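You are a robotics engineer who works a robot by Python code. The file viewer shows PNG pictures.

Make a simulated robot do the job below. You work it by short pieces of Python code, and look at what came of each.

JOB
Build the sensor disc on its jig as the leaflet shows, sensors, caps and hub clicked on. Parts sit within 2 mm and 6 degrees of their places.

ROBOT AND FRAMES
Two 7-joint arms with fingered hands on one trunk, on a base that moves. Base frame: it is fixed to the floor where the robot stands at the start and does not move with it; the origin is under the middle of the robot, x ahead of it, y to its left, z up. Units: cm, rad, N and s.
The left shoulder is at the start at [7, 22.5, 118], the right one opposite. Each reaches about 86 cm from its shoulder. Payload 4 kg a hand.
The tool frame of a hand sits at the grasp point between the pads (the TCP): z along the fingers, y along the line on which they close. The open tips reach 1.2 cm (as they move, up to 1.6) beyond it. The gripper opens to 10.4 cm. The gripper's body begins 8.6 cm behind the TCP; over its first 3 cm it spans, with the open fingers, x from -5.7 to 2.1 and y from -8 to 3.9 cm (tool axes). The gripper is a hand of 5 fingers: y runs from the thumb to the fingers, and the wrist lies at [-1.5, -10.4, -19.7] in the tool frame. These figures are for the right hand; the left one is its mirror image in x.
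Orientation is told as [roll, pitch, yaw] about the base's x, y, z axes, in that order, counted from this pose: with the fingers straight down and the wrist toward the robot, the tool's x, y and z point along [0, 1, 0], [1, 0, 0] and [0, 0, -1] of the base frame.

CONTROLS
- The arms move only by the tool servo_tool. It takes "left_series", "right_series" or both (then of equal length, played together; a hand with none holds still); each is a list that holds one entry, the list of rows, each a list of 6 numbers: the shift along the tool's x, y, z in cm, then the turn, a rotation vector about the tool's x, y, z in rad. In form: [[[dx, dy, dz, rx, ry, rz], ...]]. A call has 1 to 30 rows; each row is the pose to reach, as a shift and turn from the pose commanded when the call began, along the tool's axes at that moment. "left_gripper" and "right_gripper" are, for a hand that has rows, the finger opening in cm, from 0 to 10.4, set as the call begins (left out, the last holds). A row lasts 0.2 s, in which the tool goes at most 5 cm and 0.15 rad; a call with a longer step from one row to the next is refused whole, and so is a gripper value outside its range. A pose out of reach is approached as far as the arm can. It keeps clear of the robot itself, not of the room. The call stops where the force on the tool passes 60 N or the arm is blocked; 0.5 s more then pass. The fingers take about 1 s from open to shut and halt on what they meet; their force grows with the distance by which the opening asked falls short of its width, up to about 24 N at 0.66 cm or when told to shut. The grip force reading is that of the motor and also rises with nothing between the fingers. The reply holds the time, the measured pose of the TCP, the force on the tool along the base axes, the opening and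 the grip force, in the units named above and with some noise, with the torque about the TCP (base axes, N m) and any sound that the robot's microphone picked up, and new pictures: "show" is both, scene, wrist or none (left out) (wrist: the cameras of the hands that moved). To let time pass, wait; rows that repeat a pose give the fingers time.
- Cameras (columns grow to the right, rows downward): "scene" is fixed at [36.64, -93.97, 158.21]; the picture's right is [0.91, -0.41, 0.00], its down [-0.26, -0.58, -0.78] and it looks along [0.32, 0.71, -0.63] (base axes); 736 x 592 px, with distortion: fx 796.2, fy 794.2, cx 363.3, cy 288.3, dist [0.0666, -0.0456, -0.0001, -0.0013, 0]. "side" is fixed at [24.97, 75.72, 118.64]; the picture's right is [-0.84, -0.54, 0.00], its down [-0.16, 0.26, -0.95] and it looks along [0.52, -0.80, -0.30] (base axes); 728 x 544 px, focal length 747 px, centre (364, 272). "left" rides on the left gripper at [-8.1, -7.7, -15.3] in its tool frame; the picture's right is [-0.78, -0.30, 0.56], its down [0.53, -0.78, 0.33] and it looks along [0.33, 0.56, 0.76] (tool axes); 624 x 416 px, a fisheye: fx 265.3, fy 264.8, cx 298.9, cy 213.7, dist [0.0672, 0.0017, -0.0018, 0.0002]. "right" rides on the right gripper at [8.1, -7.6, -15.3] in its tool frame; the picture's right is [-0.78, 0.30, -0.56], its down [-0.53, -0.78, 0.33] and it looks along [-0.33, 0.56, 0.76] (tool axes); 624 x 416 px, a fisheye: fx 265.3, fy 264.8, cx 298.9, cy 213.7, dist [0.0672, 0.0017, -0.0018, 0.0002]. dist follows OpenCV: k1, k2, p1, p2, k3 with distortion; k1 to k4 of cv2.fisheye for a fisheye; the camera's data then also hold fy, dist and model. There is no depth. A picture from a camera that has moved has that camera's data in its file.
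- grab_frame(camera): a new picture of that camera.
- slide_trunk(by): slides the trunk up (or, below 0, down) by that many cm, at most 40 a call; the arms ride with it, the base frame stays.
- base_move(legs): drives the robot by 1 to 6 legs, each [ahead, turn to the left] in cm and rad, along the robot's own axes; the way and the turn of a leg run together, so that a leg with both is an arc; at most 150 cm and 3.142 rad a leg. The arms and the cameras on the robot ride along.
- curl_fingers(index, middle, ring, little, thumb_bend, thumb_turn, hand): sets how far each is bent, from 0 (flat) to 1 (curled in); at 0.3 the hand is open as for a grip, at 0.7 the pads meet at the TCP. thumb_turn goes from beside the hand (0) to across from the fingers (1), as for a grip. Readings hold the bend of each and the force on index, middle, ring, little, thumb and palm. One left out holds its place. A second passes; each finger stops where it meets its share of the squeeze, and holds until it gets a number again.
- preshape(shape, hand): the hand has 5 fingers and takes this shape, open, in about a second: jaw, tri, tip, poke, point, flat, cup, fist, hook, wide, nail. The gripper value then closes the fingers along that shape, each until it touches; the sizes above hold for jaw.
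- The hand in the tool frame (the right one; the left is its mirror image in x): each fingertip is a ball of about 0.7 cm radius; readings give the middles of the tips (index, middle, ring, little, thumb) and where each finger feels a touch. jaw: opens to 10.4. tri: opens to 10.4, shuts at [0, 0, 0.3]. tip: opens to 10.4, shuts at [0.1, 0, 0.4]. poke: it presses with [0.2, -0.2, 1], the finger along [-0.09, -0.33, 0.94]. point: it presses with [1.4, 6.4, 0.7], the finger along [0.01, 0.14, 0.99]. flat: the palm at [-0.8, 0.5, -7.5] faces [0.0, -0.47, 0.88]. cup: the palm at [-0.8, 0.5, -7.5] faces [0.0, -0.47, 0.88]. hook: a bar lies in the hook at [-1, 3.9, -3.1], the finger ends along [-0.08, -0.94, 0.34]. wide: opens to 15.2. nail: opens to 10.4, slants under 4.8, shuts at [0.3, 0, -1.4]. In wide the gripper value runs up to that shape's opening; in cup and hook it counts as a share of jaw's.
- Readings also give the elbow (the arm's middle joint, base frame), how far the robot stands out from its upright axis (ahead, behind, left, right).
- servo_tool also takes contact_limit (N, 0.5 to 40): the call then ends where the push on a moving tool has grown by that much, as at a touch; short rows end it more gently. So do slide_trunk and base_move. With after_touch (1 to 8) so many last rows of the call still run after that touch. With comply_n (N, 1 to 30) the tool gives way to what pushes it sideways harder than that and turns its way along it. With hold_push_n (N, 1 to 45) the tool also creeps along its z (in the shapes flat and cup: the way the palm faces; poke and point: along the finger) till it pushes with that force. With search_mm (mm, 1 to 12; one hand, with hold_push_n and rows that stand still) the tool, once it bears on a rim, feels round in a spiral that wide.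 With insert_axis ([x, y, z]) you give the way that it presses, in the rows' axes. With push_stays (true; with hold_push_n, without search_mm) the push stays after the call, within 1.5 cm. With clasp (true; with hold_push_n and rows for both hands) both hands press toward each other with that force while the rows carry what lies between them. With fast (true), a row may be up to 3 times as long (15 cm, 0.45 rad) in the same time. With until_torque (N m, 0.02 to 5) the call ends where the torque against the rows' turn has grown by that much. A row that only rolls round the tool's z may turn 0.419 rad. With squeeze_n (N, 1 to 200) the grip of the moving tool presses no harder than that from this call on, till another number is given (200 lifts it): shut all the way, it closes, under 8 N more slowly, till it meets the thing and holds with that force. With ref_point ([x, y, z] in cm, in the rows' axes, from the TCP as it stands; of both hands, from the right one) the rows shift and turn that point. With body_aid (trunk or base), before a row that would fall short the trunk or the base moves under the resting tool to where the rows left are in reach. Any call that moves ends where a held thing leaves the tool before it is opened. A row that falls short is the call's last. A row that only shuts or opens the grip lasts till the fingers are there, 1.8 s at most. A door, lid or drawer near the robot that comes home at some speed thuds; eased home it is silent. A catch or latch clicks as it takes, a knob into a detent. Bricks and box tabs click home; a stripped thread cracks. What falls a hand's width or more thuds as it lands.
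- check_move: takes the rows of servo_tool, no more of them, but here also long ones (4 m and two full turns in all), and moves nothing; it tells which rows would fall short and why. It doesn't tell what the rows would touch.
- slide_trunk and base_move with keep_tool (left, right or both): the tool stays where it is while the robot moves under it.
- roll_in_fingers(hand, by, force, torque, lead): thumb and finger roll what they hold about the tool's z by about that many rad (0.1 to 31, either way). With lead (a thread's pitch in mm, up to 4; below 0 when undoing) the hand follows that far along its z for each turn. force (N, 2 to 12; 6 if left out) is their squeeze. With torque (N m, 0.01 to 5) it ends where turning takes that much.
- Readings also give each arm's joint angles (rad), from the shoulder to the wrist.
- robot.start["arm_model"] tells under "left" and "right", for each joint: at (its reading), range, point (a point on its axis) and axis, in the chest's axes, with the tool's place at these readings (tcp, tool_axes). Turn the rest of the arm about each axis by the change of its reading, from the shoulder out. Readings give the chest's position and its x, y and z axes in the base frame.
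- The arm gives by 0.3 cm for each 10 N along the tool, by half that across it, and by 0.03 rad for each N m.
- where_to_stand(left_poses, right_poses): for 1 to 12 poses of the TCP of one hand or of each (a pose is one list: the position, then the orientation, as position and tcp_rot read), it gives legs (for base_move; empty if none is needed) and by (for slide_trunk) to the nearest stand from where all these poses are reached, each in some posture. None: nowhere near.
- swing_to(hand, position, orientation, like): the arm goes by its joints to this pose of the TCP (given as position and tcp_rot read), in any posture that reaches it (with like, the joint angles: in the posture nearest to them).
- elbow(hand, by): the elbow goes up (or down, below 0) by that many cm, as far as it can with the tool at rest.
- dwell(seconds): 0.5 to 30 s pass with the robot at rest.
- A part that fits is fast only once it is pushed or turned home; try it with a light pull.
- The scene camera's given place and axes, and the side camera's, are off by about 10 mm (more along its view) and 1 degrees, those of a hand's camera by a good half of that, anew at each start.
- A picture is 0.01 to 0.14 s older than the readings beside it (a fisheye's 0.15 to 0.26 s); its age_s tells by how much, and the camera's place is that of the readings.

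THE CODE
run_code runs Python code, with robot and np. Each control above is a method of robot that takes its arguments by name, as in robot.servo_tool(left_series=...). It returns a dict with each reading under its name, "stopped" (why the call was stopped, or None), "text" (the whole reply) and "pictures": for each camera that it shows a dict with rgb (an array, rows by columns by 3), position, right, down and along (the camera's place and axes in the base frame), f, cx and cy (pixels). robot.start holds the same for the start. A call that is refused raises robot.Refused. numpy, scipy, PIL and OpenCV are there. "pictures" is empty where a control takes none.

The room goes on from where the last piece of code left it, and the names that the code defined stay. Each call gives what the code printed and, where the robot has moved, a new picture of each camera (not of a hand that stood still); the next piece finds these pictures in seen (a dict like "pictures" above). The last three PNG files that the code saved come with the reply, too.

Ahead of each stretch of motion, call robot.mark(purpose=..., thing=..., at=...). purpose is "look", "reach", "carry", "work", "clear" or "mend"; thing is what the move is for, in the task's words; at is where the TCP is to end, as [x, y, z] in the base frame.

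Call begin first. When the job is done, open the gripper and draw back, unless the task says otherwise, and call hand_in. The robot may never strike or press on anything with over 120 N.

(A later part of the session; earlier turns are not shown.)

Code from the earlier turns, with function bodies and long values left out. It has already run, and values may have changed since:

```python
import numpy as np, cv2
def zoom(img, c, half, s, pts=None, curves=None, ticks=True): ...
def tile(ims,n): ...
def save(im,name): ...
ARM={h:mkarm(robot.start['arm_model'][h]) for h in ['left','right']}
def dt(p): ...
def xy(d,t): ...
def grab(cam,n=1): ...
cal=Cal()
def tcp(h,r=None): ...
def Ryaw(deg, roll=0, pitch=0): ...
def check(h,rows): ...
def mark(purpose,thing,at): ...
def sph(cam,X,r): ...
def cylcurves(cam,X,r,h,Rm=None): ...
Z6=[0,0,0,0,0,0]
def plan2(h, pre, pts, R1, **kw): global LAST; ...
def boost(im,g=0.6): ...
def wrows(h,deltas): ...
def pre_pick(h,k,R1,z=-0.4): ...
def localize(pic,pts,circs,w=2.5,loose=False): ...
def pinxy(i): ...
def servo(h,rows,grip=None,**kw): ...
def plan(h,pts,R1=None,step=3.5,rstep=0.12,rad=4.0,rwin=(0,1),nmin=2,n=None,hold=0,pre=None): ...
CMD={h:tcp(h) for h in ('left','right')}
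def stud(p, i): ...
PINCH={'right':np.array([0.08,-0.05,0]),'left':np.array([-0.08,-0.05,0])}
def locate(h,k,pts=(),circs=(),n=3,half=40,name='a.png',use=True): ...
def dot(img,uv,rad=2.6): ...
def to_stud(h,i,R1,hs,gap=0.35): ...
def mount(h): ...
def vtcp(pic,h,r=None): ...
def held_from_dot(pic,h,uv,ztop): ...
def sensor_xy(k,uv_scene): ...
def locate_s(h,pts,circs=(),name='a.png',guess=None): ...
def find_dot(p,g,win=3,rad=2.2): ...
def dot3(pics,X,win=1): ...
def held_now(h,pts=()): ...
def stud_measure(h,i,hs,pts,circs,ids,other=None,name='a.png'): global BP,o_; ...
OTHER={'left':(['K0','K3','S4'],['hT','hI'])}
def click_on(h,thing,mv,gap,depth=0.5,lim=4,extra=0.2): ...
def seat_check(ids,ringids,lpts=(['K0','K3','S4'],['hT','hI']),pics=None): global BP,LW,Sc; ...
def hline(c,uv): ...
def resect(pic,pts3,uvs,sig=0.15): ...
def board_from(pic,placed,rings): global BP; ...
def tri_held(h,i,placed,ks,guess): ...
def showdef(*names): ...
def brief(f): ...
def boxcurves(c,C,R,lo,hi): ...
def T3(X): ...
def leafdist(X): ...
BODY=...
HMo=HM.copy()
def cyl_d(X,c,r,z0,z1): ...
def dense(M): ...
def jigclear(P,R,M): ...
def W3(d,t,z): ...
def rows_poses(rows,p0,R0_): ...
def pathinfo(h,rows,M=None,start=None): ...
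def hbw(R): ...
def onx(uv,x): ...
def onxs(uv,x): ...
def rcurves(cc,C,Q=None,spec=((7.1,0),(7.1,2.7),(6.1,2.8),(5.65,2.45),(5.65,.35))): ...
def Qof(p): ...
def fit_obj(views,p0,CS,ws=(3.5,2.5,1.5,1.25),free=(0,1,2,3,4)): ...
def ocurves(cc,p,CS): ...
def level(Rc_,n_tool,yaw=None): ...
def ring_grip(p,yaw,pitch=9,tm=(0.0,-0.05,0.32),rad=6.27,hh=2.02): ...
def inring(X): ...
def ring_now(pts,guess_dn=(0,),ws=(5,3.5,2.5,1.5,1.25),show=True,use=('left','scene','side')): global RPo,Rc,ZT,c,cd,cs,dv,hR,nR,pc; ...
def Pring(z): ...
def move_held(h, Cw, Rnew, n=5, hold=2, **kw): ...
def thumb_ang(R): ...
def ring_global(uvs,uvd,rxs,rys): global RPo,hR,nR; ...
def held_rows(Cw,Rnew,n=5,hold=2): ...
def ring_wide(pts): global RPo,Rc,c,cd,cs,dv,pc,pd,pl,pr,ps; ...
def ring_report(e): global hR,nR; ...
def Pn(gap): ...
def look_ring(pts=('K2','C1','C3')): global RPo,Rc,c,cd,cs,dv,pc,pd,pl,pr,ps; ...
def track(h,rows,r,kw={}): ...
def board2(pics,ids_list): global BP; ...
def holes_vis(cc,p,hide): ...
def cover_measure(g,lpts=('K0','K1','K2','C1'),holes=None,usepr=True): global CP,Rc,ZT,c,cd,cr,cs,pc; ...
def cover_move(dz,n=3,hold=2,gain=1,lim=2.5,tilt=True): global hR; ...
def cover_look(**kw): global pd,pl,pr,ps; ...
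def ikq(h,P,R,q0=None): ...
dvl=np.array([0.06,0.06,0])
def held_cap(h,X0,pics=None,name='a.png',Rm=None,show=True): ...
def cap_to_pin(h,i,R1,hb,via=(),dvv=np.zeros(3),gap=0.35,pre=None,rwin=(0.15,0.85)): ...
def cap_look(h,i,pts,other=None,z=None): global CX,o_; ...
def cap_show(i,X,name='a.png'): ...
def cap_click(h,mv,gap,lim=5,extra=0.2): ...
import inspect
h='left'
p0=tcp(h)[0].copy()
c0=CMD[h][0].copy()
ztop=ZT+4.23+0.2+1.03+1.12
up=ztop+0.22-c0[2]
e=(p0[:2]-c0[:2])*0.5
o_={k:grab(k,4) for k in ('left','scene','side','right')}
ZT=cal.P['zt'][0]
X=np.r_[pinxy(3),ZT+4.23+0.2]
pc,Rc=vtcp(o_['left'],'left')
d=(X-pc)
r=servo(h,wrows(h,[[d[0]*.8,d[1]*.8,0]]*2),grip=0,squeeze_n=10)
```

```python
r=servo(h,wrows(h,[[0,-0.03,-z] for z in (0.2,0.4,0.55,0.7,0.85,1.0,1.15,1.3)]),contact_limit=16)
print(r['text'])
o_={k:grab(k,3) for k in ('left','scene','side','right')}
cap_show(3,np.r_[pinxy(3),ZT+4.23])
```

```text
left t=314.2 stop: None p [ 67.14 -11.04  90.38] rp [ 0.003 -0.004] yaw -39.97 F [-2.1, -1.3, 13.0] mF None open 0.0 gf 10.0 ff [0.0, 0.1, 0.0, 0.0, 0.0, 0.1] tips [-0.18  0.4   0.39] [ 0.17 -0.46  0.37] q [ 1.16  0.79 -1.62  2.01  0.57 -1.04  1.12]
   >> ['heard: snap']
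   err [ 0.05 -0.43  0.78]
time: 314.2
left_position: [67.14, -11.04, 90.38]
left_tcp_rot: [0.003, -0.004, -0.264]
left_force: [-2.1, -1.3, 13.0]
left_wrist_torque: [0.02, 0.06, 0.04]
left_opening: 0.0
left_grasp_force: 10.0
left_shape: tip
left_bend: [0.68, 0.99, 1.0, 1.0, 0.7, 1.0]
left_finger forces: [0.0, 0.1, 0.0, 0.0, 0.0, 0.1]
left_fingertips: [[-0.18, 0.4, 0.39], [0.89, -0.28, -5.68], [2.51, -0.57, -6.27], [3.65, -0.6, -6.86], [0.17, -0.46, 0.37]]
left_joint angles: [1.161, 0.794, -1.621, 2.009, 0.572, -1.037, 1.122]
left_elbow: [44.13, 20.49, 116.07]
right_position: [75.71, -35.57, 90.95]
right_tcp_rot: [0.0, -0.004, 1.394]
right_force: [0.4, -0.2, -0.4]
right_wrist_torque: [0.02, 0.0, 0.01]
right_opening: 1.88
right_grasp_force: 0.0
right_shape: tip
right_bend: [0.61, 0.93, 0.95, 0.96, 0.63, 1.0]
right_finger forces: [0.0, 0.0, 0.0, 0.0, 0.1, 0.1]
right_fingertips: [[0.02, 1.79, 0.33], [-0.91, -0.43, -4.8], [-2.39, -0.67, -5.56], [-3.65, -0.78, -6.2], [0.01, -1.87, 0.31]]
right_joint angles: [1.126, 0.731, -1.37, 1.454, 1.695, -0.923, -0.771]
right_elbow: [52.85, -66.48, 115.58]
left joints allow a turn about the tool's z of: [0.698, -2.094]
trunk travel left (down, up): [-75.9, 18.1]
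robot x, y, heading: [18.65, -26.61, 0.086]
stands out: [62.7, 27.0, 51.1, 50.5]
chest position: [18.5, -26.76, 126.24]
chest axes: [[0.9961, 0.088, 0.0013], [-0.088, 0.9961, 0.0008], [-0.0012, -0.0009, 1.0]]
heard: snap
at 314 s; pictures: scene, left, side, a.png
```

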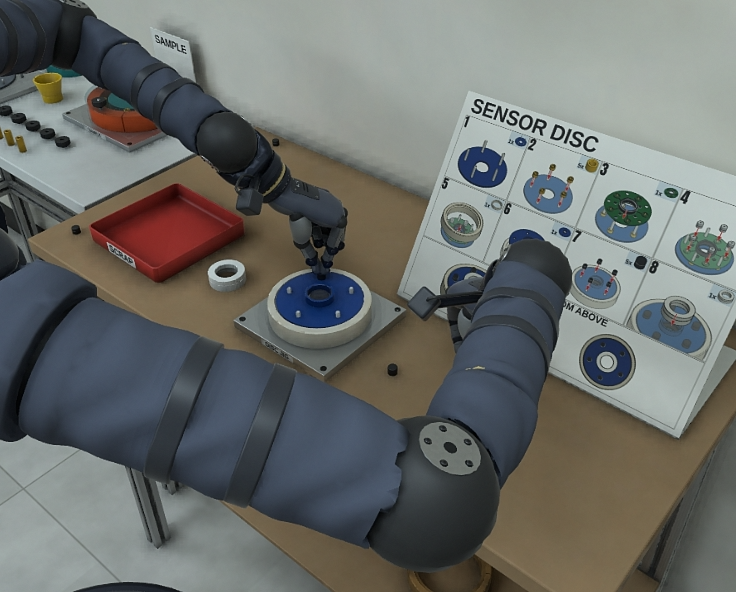

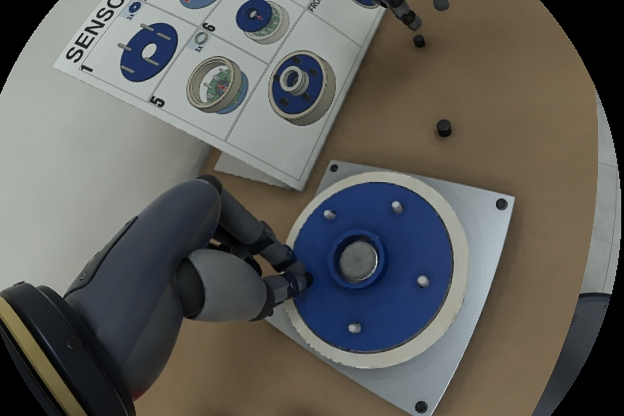

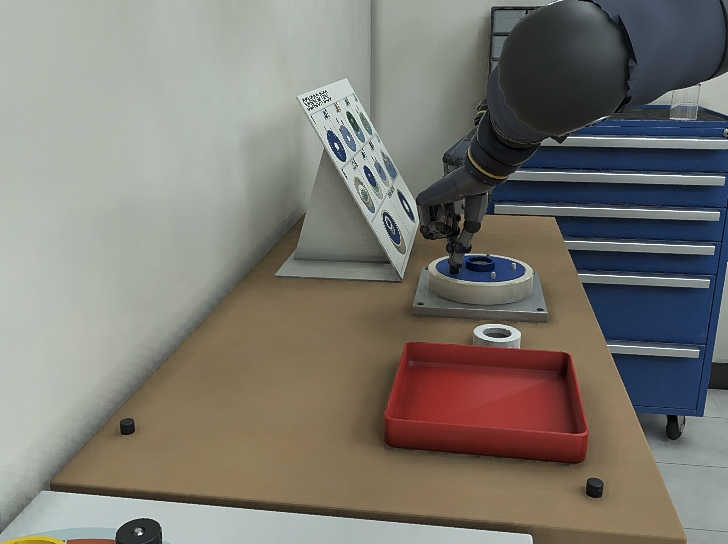

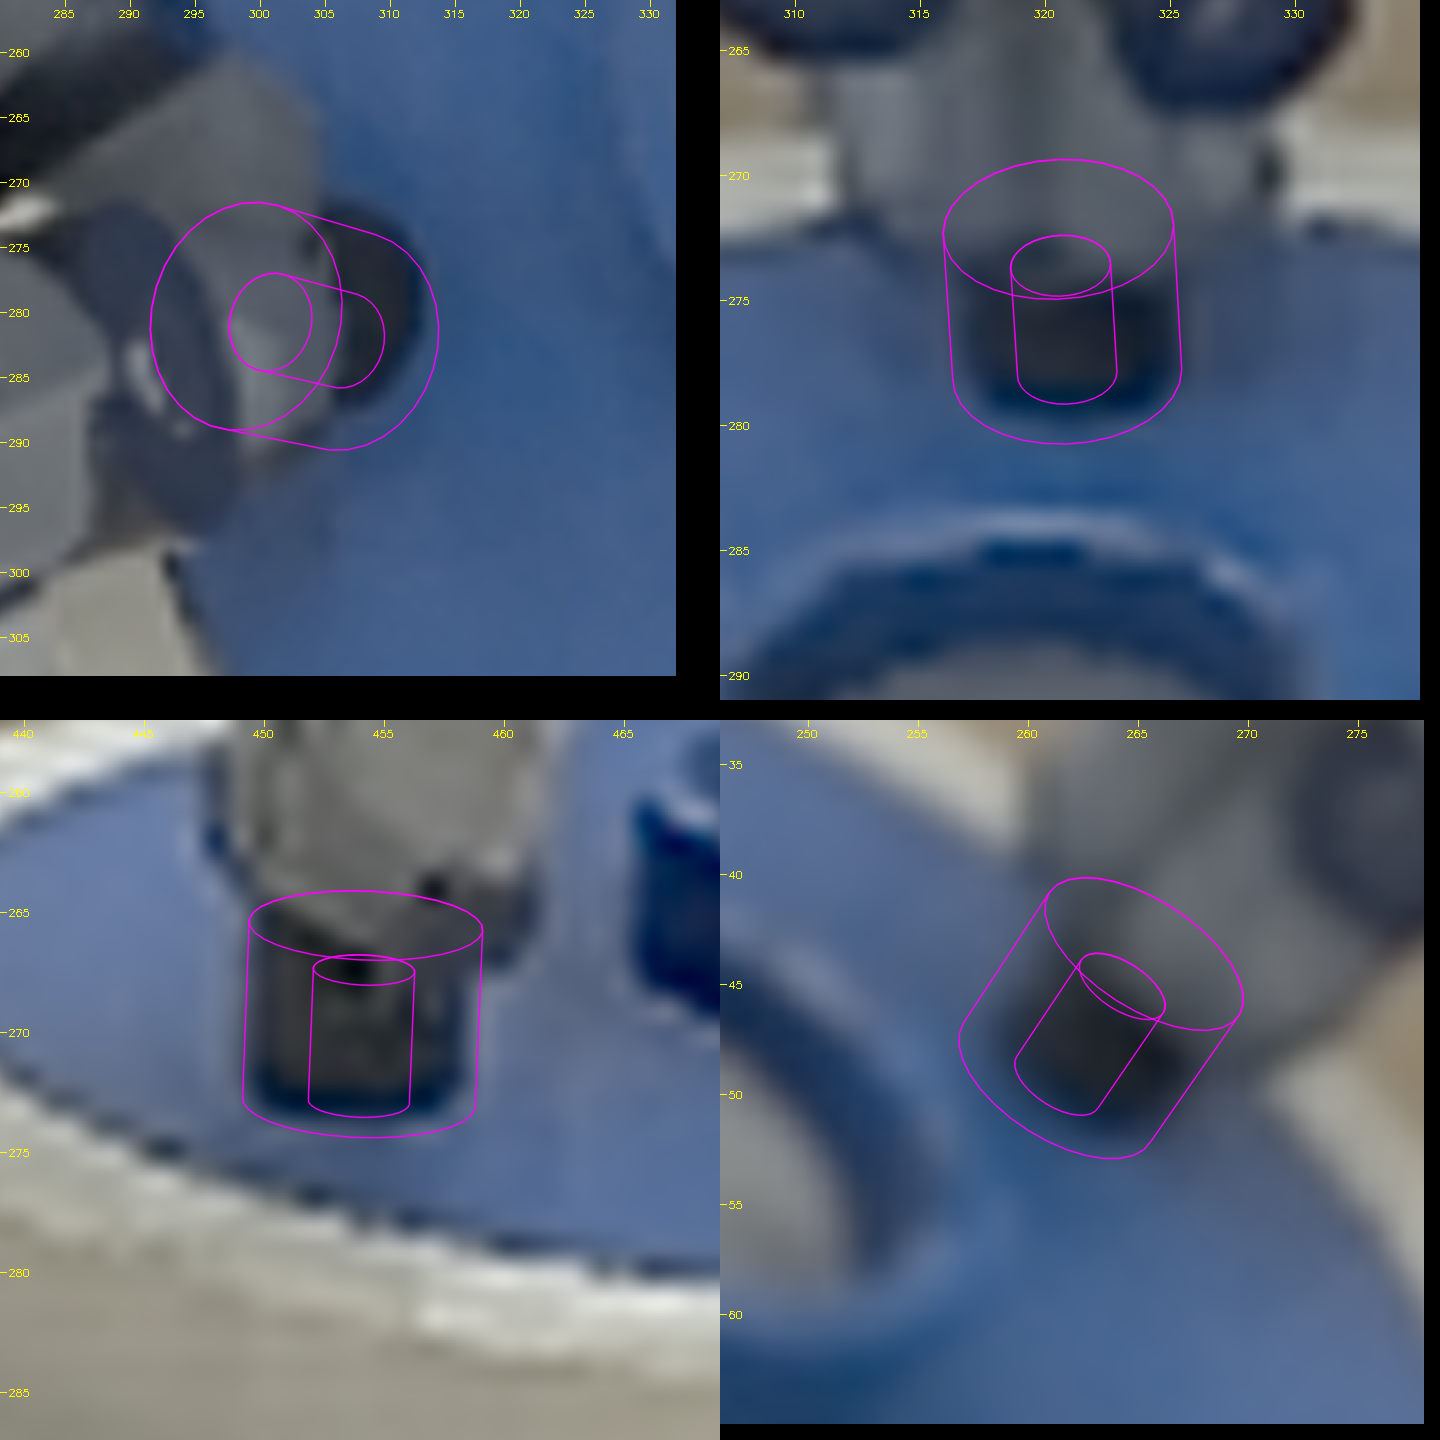

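```python
for k in ('S5','S4','C1','C2','C4','C5'):
    if k in cal.P: print(k,dt(cal.P[k]))
print(PINCH, dvl)
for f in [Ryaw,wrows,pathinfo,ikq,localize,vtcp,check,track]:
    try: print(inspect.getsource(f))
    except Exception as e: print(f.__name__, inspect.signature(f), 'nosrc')
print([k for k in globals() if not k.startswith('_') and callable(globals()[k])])
```

```text
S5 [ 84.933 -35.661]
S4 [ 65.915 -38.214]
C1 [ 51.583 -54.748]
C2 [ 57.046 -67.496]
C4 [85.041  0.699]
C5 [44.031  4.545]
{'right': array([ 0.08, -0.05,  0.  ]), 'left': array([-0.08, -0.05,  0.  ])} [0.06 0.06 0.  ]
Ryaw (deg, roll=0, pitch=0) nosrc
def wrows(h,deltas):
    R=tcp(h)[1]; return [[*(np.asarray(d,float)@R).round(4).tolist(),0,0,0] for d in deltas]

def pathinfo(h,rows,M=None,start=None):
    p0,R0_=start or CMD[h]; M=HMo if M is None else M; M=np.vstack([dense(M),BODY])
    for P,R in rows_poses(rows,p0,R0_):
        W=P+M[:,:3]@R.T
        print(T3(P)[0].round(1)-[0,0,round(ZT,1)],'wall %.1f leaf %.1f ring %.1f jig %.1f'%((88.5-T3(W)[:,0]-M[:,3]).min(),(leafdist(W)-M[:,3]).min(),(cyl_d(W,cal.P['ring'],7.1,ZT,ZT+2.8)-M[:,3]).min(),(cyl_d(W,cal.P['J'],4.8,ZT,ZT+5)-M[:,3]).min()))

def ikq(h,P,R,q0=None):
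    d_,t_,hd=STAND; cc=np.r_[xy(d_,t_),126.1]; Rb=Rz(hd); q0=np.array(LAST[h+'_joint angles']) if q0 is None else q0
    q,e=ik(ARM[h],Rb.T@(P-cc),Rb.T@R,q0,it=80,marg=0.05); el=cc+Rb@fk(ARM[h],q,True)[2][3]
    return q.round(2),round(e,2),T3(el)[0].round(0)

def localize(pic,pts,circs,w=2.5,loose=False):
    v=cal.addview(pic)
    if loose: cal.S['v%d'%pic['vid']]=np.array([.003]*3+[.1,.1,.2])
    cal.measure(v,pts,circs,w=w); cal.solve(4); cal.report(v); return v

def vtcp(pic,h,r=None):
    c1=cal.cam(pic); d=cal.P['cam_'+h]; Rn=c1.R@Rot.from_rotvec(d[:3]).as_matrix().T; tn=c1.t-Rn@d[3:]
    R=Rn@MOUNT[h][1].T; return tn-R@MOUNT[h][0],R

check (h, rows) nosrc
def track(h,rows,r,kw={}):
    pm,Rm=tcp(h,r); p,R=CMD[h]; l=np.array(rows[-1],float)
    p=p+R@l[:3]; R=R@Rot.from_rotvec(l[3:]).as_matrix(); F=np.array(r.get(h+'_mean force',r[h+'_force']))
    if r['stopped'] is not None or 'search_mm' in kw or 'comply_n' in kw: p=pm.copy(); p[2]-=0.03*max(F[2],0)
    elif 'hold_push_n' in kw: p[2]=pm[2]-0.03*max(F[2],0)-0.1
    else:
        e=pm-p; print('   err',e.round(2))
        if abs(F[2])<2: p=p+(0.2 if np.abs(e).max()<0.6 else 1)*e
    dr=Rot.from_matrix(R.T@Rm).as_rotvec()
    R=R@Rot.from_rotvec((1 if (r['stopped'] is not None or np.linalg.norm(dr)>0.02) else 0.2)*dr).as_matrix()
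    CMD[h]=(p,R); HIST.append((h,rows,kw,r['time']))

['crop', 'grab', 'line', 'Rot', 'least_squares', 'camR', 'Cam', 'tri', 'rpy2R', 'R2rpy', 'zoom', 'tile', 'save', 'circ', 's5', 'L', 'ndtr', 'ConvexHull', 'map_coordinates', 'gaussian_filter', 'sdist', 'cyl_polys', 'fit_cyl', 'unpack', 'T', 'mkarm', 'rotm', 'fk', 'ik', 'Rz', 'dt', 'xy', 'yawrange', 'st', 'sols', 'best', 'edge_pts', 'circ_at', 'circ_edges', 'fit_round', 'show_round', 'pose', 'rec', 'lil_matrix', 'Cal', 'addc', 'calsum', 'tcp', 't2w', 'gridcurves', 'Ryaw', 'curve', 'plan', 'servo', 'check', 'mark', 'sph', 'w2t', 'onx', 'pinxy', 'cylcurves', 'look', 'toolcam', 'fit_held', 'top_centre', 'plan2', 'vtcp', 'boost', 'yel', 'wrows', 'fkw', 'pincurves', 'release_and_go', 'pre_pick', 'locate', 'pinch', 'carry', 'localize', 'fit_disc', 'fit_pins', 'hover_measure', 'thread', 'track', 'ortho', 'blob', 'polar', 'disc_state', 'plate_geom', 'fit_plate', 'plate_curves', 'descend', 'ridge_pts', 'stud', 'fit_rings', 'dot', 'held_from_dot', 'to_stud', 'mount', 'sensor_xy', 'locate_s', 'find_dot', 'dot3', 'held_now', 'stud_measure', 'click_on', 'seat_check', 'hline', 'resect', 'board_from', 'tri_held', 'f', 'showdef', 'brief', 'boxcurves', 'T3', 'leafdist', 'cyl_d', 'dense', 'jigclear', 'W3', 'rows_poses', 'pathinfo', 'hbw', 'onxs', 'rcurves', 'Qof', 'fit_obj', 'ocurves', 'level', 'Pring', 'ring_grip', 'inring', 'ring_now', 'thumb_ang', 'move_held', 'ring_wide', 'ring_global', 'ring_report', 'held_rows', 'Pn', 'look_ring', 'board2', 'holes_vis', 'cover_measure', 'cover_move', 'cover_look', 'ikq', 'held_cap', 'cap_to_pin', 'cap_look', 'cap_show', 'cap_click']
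at 314 s; pictures: none, as the robot has not moved
```

```python
h='left'; ZT=cal.P['zt'][0]
R4=Ryaw(43,-12); back=np.r_[xy(-1,0)-xy(0,0),0]
tg=pre_pick(h,'C4',R4,2.6)+0.5*back
print(T3(tg),CMD[h][0],tcp(h)[0])
pre=wrows(h,[[0,0.1,0.9],[0,0.1,2.2]])
pts=[W3(69,-33,10.0),W3(77,-12,9.0),tg+[0,0,2.5]+1.5*back,tg]
rows=plan(h,pts,R4,step=3.5,rad=4,rwin=(0.05,0.8),hold=2,pre=pre)
print(len(rows)); pathinfo(h,rows); print(check(h,rows))
print(ikq(h,tg,R4))
```

```text
[[84.524  0.791 86.693]] [ 67.094 -10.615  89.6  ] [ 67.14 -11.04  90.38]
25
[ 56.5 -37.7   6.4] wall 26.2 leaf 9.4 ring 12.8 jig 0.4
[ 56.5 -37.7   7.7] wall 26.2 leaf 10.0 ring 13.6 jig 1.7
[ 57.8 -37.2   7.9] wall 24.9 leaf 9.4 ring 12.9 jig 2.1
[ 59.3 -36.6   8.2] wall 23.4 leaf 8.9 ring 12.1 jig 3.1
[ 61.1 -36.    8.6] wall 21.8 leaf 8.5 ring 10.9 jig 4.4
[ 63.2 -35.2   8.9] wall 20.0 leaf 8.4 ring 9.4 jig 6.2
[ 65.5 -34.3   9.4] wall 18.0 leaf 8.7 ring 8.0 jig 8.4
[ 67.8 -33.    9.7] wall 16.1 leaf 10.1 ring 6.9 jig 10.8
[ 69.7 -30.8   9.9] wall 14.6 leaf 12.5 ring 6.2 jig 13.3
[ 70.9 -28.1   9.8] wall 13.7 leaf 15.6 ring 5.9 jig 15.5
[ 72.  -25.2   9.6] wall 12.5 leaf 17.3 ring 5.8 jig 17.9
[ 73.1 -22.2   9.5] wall 11.4 leaf 17.9 ring 5.6 jig 20.4
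[ 74.3 -19.2   9.4] wall 10.2 leaf 18.8 ring 5.5 jig 23.1
[ 75.4 -16.2   9.2] wall 9.2 leaf 20.3 ring 5.3 jig 25.7
[ 76.5 -13.3   9. ] wall 8.2 leaf 22.0 ring 5.7 jig 27.9
[ 77.7 -10.5   8.5] wall 7.2 leaf 24.0 ring 6.9 jig 29.5
[78.9 -8.   7.8] wall 6.2 leaf 26.1 ring 8.5 jig 31.1
[80.  -5.7  7.1] wall 5.3 leaf 28.3 ring 10.4 jig 32.5
[81.  -3.5  6.4] wall 4.2 leaf 30.4 ring 12.4 jig 34.2
[81.9 -1.6  5.8] wall 3.3 leaf 32.4 ring 14.1 jig 35.7
[82.9 -0.1  4.9] wall 2.4 leaf 34.0 ring 15.6 jig 36.9
[83.8  0.7  3.8] wall 1.4 leaf 34.9 ring 16.3 jig 37.4
[84.5  0.8  2.6] wall 0.7 leaf 35.1 ring 16.4 jig 37.3
[84.5  0.8  2.6] wall 0.7 leaf 35.1 ring 16.4 jig 37.3
[84.5  0.8  2.6] wall 0.7 leaf 35.1 ring 16.4 jig 37.3
every row is in reach
left fingertips at the last pose, as now bent (base frame): [[76.7, 36.5, 86.6], [74.3, 36.7, 92.2], [72.6, 37.1, 92.6], [71.4, 37.6, 92.9], [76.0, 35.8, 86.6]]
(array([ 1.07,  0.99, -1.42,  1.01,  0.81, -0.84,  1.55]), np.float64(0.0), array([ 45.,   6., 117.]))
at 314 s; pictures: scene, side
```

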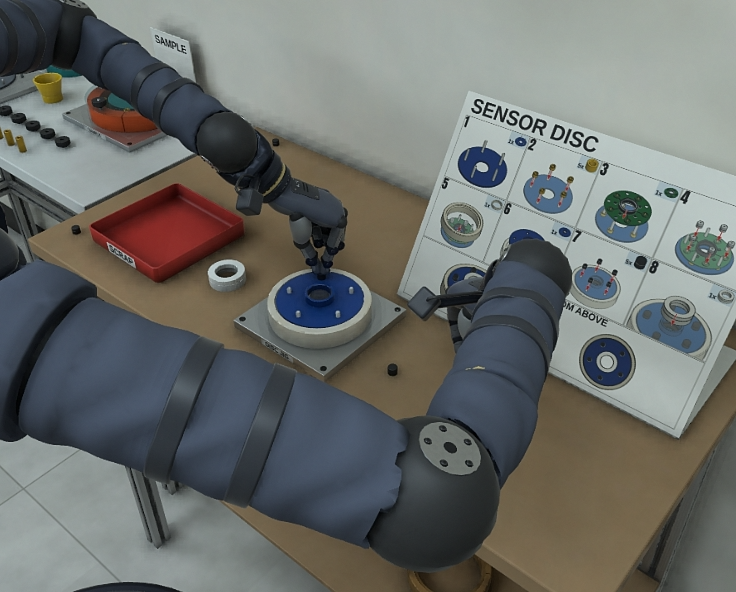

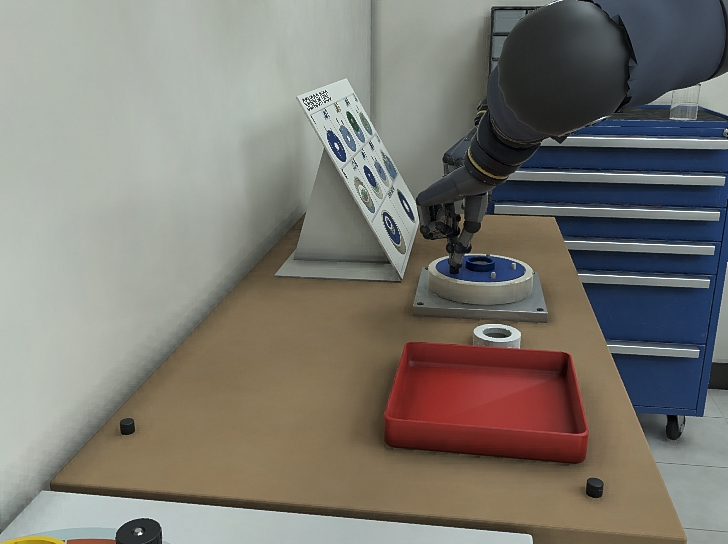

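```python
M=np.vstack([dense(HMo),BODY])
for yaw,roll,pit in [(43,-12,0),(43,-16,0),(50,-12,0),(50,-16,0),(43,-12,5),(43,-12,-5),(55,-12,0),(60,-10,0)]:
    R=Ryaw(yaw,roll,pit); P=pre_pick(h,'C4',R,1.3); W=P+M[:,:3]@R.T; cl=88.5-T3(W)[:,0]-M[:,3]; j=cl.argmin()
    print(yaw,roll,pit,'wall %.2f'%cl[j],M[j].round(1),ikq(h,P,R))
for yaw,roll in [(0,-12),(15,-12),(25,-12),(0,-16),(15,-16),(-20,-16)]:
    print(yaw,roll,ikq(h,np.r_[pinxy(4),ZT+5.6],Ryaw(yaw,roll)))
print(ARM['left'] if False else [j['range'] for j in robot.start['arm_model']['left']['joints']] if 'joints' in robot.start['arm_model']['left'] else robot.start['arm_model']['left'].keys())
```

```text
43 -12 0 wall 0.21 [-0.7  3.3 -3.1  0.8] (array([ 1.06,  0.95, -1.42,  0.94,  0.81, -0.8 ,  1.53]), np.float64(0.01), array([ 46.,   5., 116.]))
43 -16 0 wall 0.36 [-0.7  3.3 -3.1  0.8] (array([ 1.04,  0.99, -1.42,  0.98,  0.8 , -0.73,  1.59]), np.float64(0.01), array([ 45.,   6., 116.]))
50 -12 0 wall 0.52 [-0.7  3.3 -3.1  0.8] (array([ 1.06,  0.92, -1.39,  0.93,  0.76, -0.89,  1.65]), np.float64(0.01), array([ 46.,   4., 116.]))
50 -16 0 wall 0.68 [-0.7  3.3 -3.1  0.8] (array([ 1.03,  0.96, -1.39,  0.97,  0.74, -0.83,  1.72]), np.float64(0.01), array([ 45.,   5., 116.]))
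43 -12 5 wall -0.02 [-0.7  3.3 -3.1  0.8] (array([ 1.09,  0.94, -1.43,  0.85,  1.  , -0.79,  1.36]), np.float64(0.0), array([ 46.,   4., 117.]))
43 -12 -5 wall 0.46 [-0.7  3.3 -3.1  0.8] (array([ 1.03,  0.96, -1.41,  1.  ,  0.64, -0.83,  1.69]), np.float64(0.01), array([ 45.,   5., 116.]))
55 -12 0 wall 0.75 [-0.7  3.3 -3.1  0.8] (array([ 1.06,  0.9 , -1.37,  0.91,  0.73, -0.96,  1.72]), np.float64(0.0), array([ 47.,   3., 116.]))
60 -10 0 wall 0.75 [ -8.5  -8.4 -16.3   2.1] (array([ 1.07,  0.84, -1.36,  0.84,  0.73, -1.05,  1.75]), np.float64(0.0), array([ 47.,   2., 115.]))
0 -12 (array([ 0.92,  0.74, -1.51,  2.2 ,  0.29, -1.53,  1.89]), np.float64(0.0), array([ 46.,  -0., 111.]))
15 -12 (array([ 0.88,  0.63, -1.46,  2.17,  0.27, -1.76,  2.08]), np.float64(0.0), array([ 46.,  -4., 109.]))
25 -12 (array([ 0.85,  0.56, -1.43,  2.12,  0.28, -1.9 ,  2.2 ]), np.float64(0.0), array([ 46.,  -6., 107.]))
0 -16 (array([ 0.89,  0.78, -1.49,  2.22,  0.25, -1.45,  1.92]), np.float64(0.0), array([ 46.,   1., 111.]))
15 -16 (array([ 0.85,  0.67, -1.46,  2.19,  0.22, -1.7 ,  2.11]), np.float64(0.0), array([ 46.,  -2., 108.]))
-20 -16 (array([ 0.95,  0.91, -1.53,  2.2 ,  0.36, -1.09,  1.61]), np.float64(0.0), array([ 45.,   4., 113.]))
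dict_keys(['at', 'range', 'point', 'axis', 'slides', 'tcp', 'tool_axes'])
at 314 s; pictures: none, as the robot has not moved
```

```python
print(robot.start['arm_model']['left']['range'])
R4=Ryaw(50,-14)
tg=pre_pick(h,'C4',R4,2.7)+0.4*back
pre=wrows(h,[[0,0.0,0.9],[0,0.1,2.2]])
pts=[W3(61,-31,9.0),W3(76,-10,7.5),tg+[0,0,2.0]+1.5*back,tg]
rows=plan(h,pts,R4,step=3.6,rad=4,rwin=(0.05,0.85),hold=2,pre=pre)
print(len(rows)); pathinfo(h,rows); print(check(h,rows))
```

```text
[[-1.15192, 2.96706], [-0.40143, 2.56563], [-2.56563, 2.56563], [0.03491, 2.51327], [-2.86234, 2.86234], [-2.00713, 2.00713], [-3.00197, 3.00197]]
26
[ 56.4 -37.8   6.4] wall 26.3 leaf 9.4 ring 12.8 jig 0.4
[ 56.5 -37.7   7.7] wall 26.2 leaf 10.0 ring 13.6 jig 1.7
[ 57.2 -36.7   7.9] wall 25.5 leaf 10.2 ring 12.9 jig 2.1
[ 58.  -35.5   8.1] wall 24.7 leaf 10.6 ring 12.2 jig 3.1
[ 58.9 -34.1   8.4] wall 24.0 leaf 11.2 ring 11.1 jig 4.5
[ 60.  -32.4   8.7] wall 23.1 leaf 12.1 ring 9.5 jig 6.1
[ 61.3 -30.7   8.8] wall 22.2 leaf 13.3 ring 7.8 jig 7.9
[ 62.6 -28.7   8.8] wall 21.2 leaf 15.0 ring 6.3 jig 10.0
[ 64.1 -26.7   8.7] wall 20.1 leaf 17.0 ring 5.2 jig 12.1
[ 65.6 -24.5   8.5] wall 18.9 leaf 19.3 ring 4.8 jig 14.5
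[ 67.2 -22.3   8.4] wall 17.3 leaf 21.9 ring 4.7 jig 16.9
[ 68.9 -20.    8.2] wall 15.6 leaf 22.0 ring 4.4 jig 19.4
[ 70.6 -17.6   8.1] wall 14.0 leaf 22.1 ring 4.2 jig 21.9
[ 72.2 -15.3   7.9] wall 12.4 leaf 22.5 ring 4.3 jig 23.6
[ 73.9 -13.    7.7] wall 10.8 leaf 23.3 ring 4.8 jig 25.7
[ 75.5 -10.7   7.5] wall 9.4 leaf 24.5 ring 5.9 jig 27.8
[76.9 -8.6  7.1] wall 8.1 leaf 25.9 ring 7.4 jig 29.6
[78.3 -6.5  6.6] wall 7.0 leaf 27.7 ring 9.2 jig 30.9
[79.6 -4.6  6.1] wall 5.9 leaf 29.5 ring 10.9 jig 32.1
[80.8 -2.8  5.6] wall 4.9 leaf 31.3 ring 12.5 jig 33.4
[81.8 -1.2  5.1] wall 3.8 leaf 32.9 ring 14.1 jig 34.8
[82.9  0.   4.5] wall 2.7 leaf 34.3 ring 15.4 jig 35.9
[83.9  0.7  3.7] wall 1.8 leaf 35.1 ring 16.1 jig 36.5
[84.6  0.8  2.7] wall 1.0 leaf 35.3 ring 16.2 jig 36.5
[84.6  0.8  2.7] wall 1.0 leaf 35.3 ring 16.2 jig 36.5
[84.6  0.8  2.7] wall 1.0 leaf 35.3 ring 16.2 jig 36.5
every row is in reach
left fingertips at the last pose, as now bent (base frame): [[76.7, 36.6, 86.7], [74.1, 36.5, 92.2], [72.4, 36.7, 92.5], [71.1, 37.0, 92.8], [76.1, 35.8, 86.7]]
at 314 s; pictures: scene, side
```

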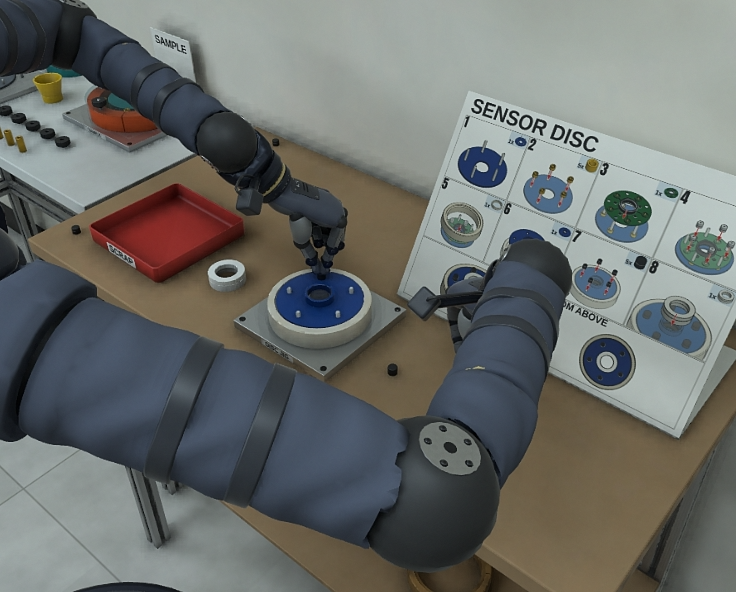

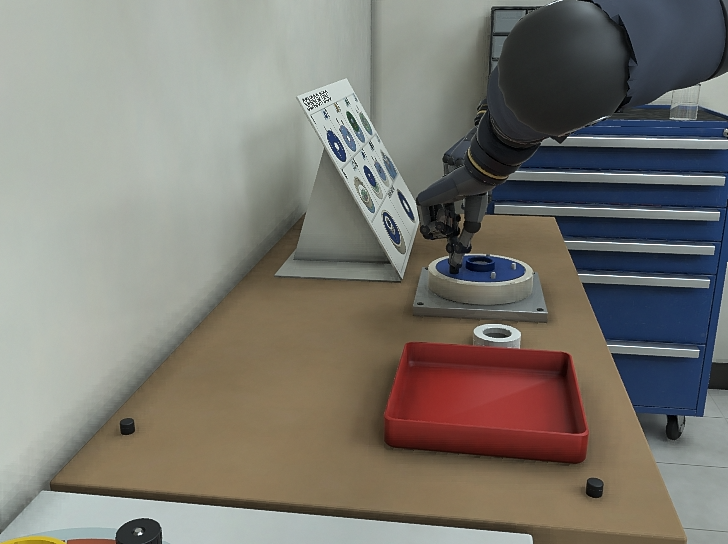

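```python
mark('clear','cap',tcp(h)[0]+[0,0,1.6])
r=servo(h,wrows(h,[[0,0,0.9],[0,0.1,2.3]]))
assert not r['stopped']
CMD[h]=(tcp(h)[0].copy(),CMD[h][1]) if np.abs(CMD[h][0]-tcp(h)[0]).max()>0.3 else CMD[h]
mark('reach','cap',tg)
rows=plan(h,pts,R4,step=3.8,rad=4,rwin=(0.0,0.85),hold=2)
r=servo(h,rows,grip=2.3)
print(T3(tcp(h)[0]),T3(tg))
if not r['stopped']: off=locate(h,'C4')
```

```text
left t=315.1 stop: None p [ 66.98 -10.45  91.88] rp [0.002 0.003] yaw -39.85 F [-0.8, 0.4, 0.0] mF None open 0.0 gf 10.0 ff [0.0, 0.0, 0.1, 0.0, 0.0, 0.1] tips [-0.18  0.4   0.39] [ 0.17 -0.46  0.37] q [ 1.19  0.81 -1.6   2.04  0.62 -1.07  1.1 ]
   err [-0.13  0.06 -0.02]
left t=319.8 stop: None p [76.38 36.2  86.94] rp [-0.243  0.   ] yaw 49.82 F [-0.2, -0.6, 0.6] mF [0.08, 0.48, -0.6] open 2.25 gf 0.1 ff [0.1, 0.0, 0.0, 0.0, 0.0, 0.1] tips [-0.01  1.78  0.36] [ 0.05 -2.    0.33] q [ 1.06  0.98 -1.38  1.02  0.75 -0.91  1.69]
   err [-0.07 -0.06  0.15]
[[84.521  0.766 86.94 ]] [[84.613  0.788 86.79 ]]
86 left [-0.     0.    -0.    -0.004  0.     0.001] C4(-0.0,0.0) 
C4 in tool [0.267 0.172 2.399] fit 2.2 tips mid [ 0.02  -0.11   0.345]
at 320 s; pictures: scene, left, side, a.png
```

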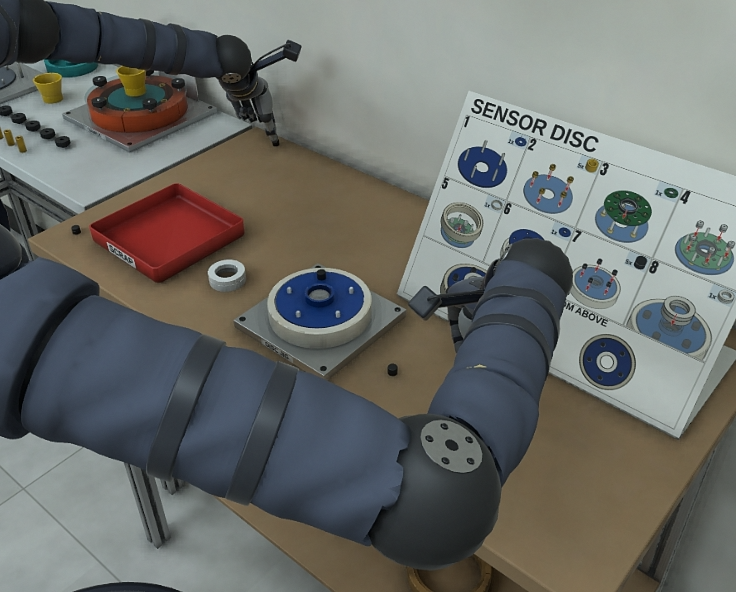

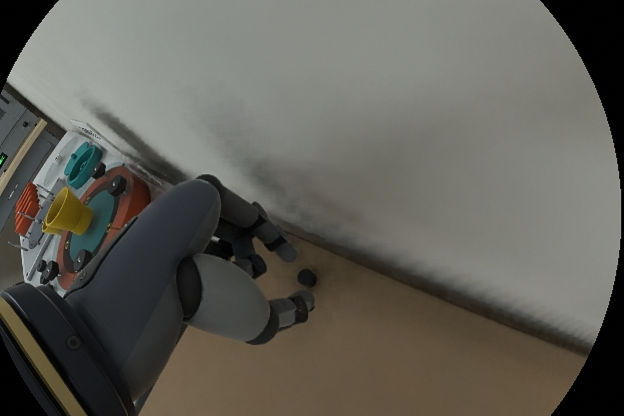

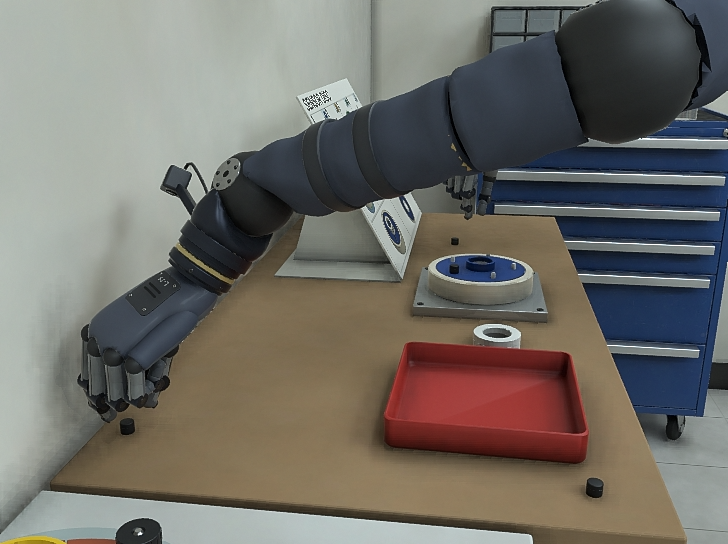

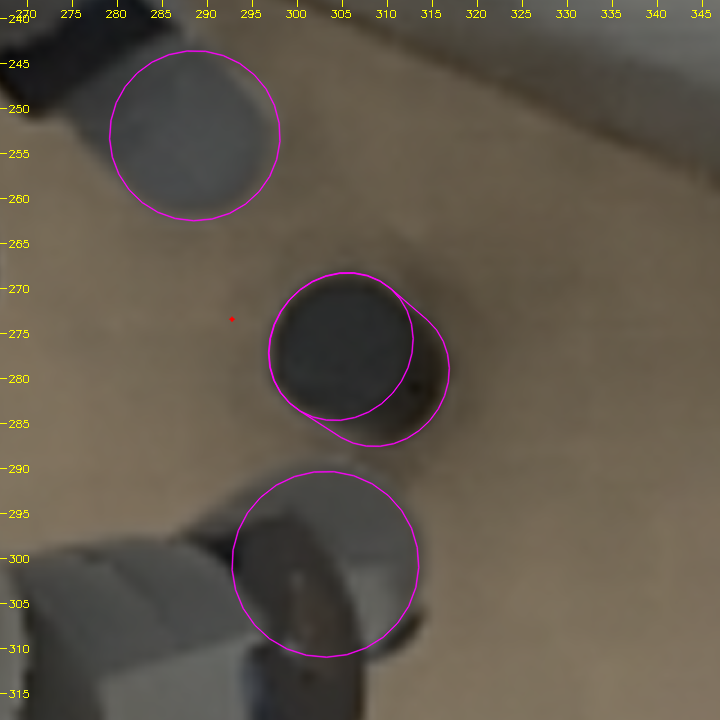

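```python
Rc=tcp(h)[1]; d=Rc@off+[0,0,0.85-0.515]-Rc@np.array([-0.05,-0.07,0.35]); print(d)
mark('reach','cap',tcp(h)[0]+d)
r=servo(h,wrows(h,[d*[.6,.6,.3],d*[1,1,.6],d*[1,1,.85],d,d,d]),contact_limit=2.5)
print(T3(tcp(h)[0])-[0,0,ZT])
def pick_show(h,k,cams=('side','scene')):
    ims=[]; o={c:grab(c,3) for c in (h,)+tuple(cams)}; X=cal.bottom(k); cal.addview(o[h])
    pc,Rc=vtcp(o[h],h); tp=pc+np.array(LAST[h+'_fingertips'])[[0,4]]@Rc.T
    for n_,pp in o.items():
        cc=cal.cam(pp); s=np.linalg.norm(cc.proj(X)-cc.proj(X+cc.R[:,0]*1.0)); hf=int(round(3.0*s)); z_=max(4,int(330/hf))
        ims.append(zoom(boost(pp['f32'],.55),cc.proj(X+[0,0,.6]),hf,z_,curves=cylcurves(cc,X,.645,1.03)+[sph(cc,x,0.7) for x in tp]))
    save(tile(ims,2),'a.png'); print('tips over table',tp[:,2]-cal.P['zt'][0],'cap in tool',(X+[0,0,.85]-pc)@Rc)
pick_show(h,'C4')
```

```text
[ 0.243  0.184 -1.73 ]
left t=321.2 stop: None p [76.69 36.42 85.27] rp [-0.243  0.   ] yaw 49.82 F [0.7, 0.7, 0.1] mF [0.66, -0.13, 0.44] open 2.27 gf 0.1 ff [0.0, 0.0, 0.1, 0.1, 0.5, 0.0] tips [-0.01  1.78  0.36] [ 0.05 -2.    0.33] q [ 1.03  0.94 -1.38  0.95  0.74 -0.87  1.69]
   >> ['left_touch: [-, -, -, -, [0.56, -2.15, 1.12]]']
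   err [ 0.01 -0.01  0.18]
[[84.894  0.835  1.161]]
tips over table [0.823 0.842] cap in tool [-0.014  0.027  0.335]
at 321 s; pictures: scene, left, side, a.png
```

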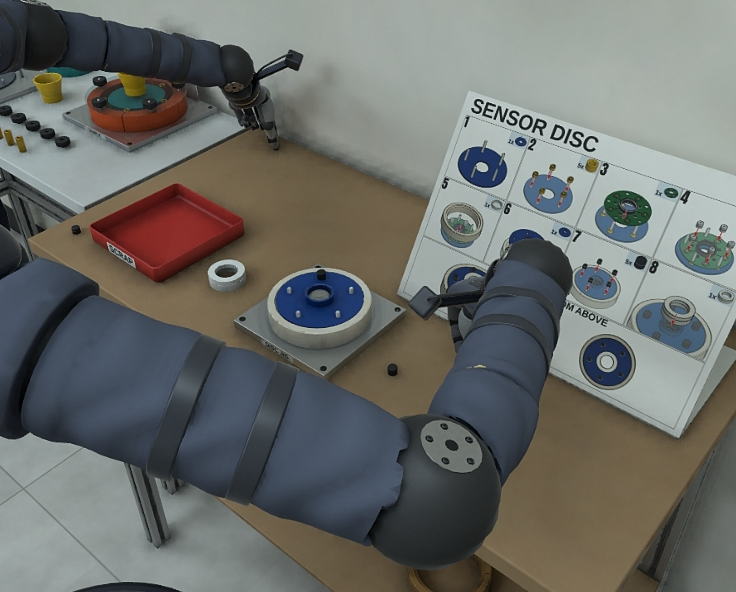

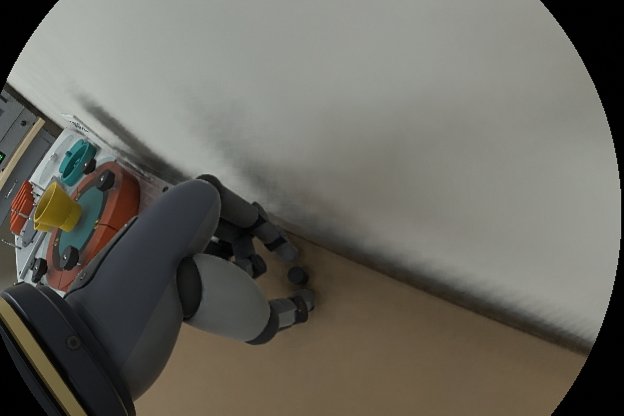

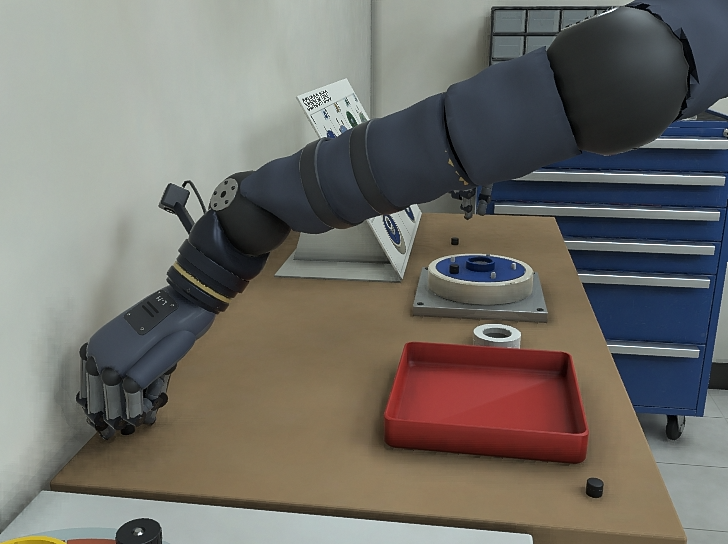

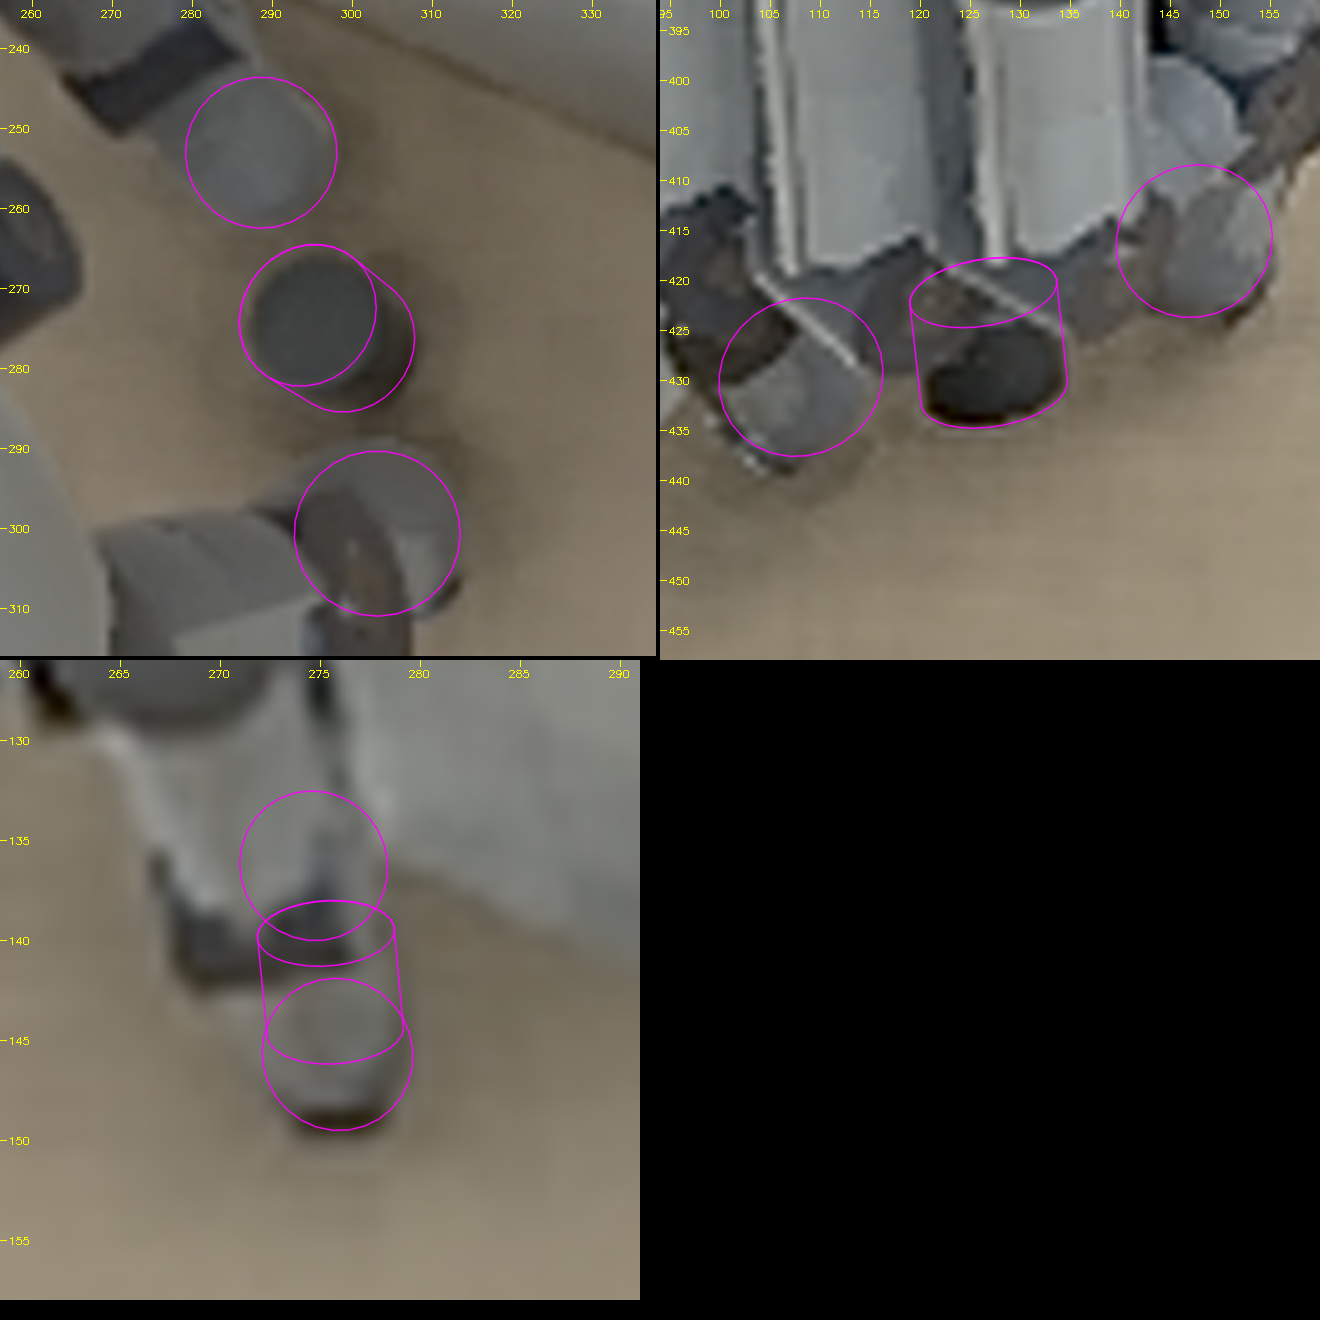

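```python
r=servo(h,wrows(h,[[0,0,0.06]]*3),grip=0,squeeze_n=10)
if r['left_grasp_force']<7: r=servo(h,[Z6]*2,grip=0,squeeze_n=10)
hb=held_cap(h,lambda pc,Rc:np.r_[(pc+Rc@[-.03,-.05,0.35])[:2],ZT])
```

```text
left t=322.7 stop: None p [76.69 36.43 85.3 ] rp [-0.243  0.   ] yaw 49.82 F [-0.2, -0.5, 0.4] mF [-0.1, -0.12, 0.76] open 0.68 gf 7.1 ff [9.2, 0.0, 0.0, 0.0, 9.3, 0.1] tips [-0.07  1.    0.36] [-0.06 -1.2   0.3 ] q [ 1.03  0.94 -1.38  0.95  0.74 -0.87  1.69]
   >> ['left_touch: [[-0.13, 0.66, 0.49], -, -, -, [-0.02, -0.68, 0.45]]']
   err [0.   0.   0.11]
cap bottom in tool [ 0.047 -0.204  1.214] fit 3.8
at 323 s; pictures: scene, left, side, a.png
```

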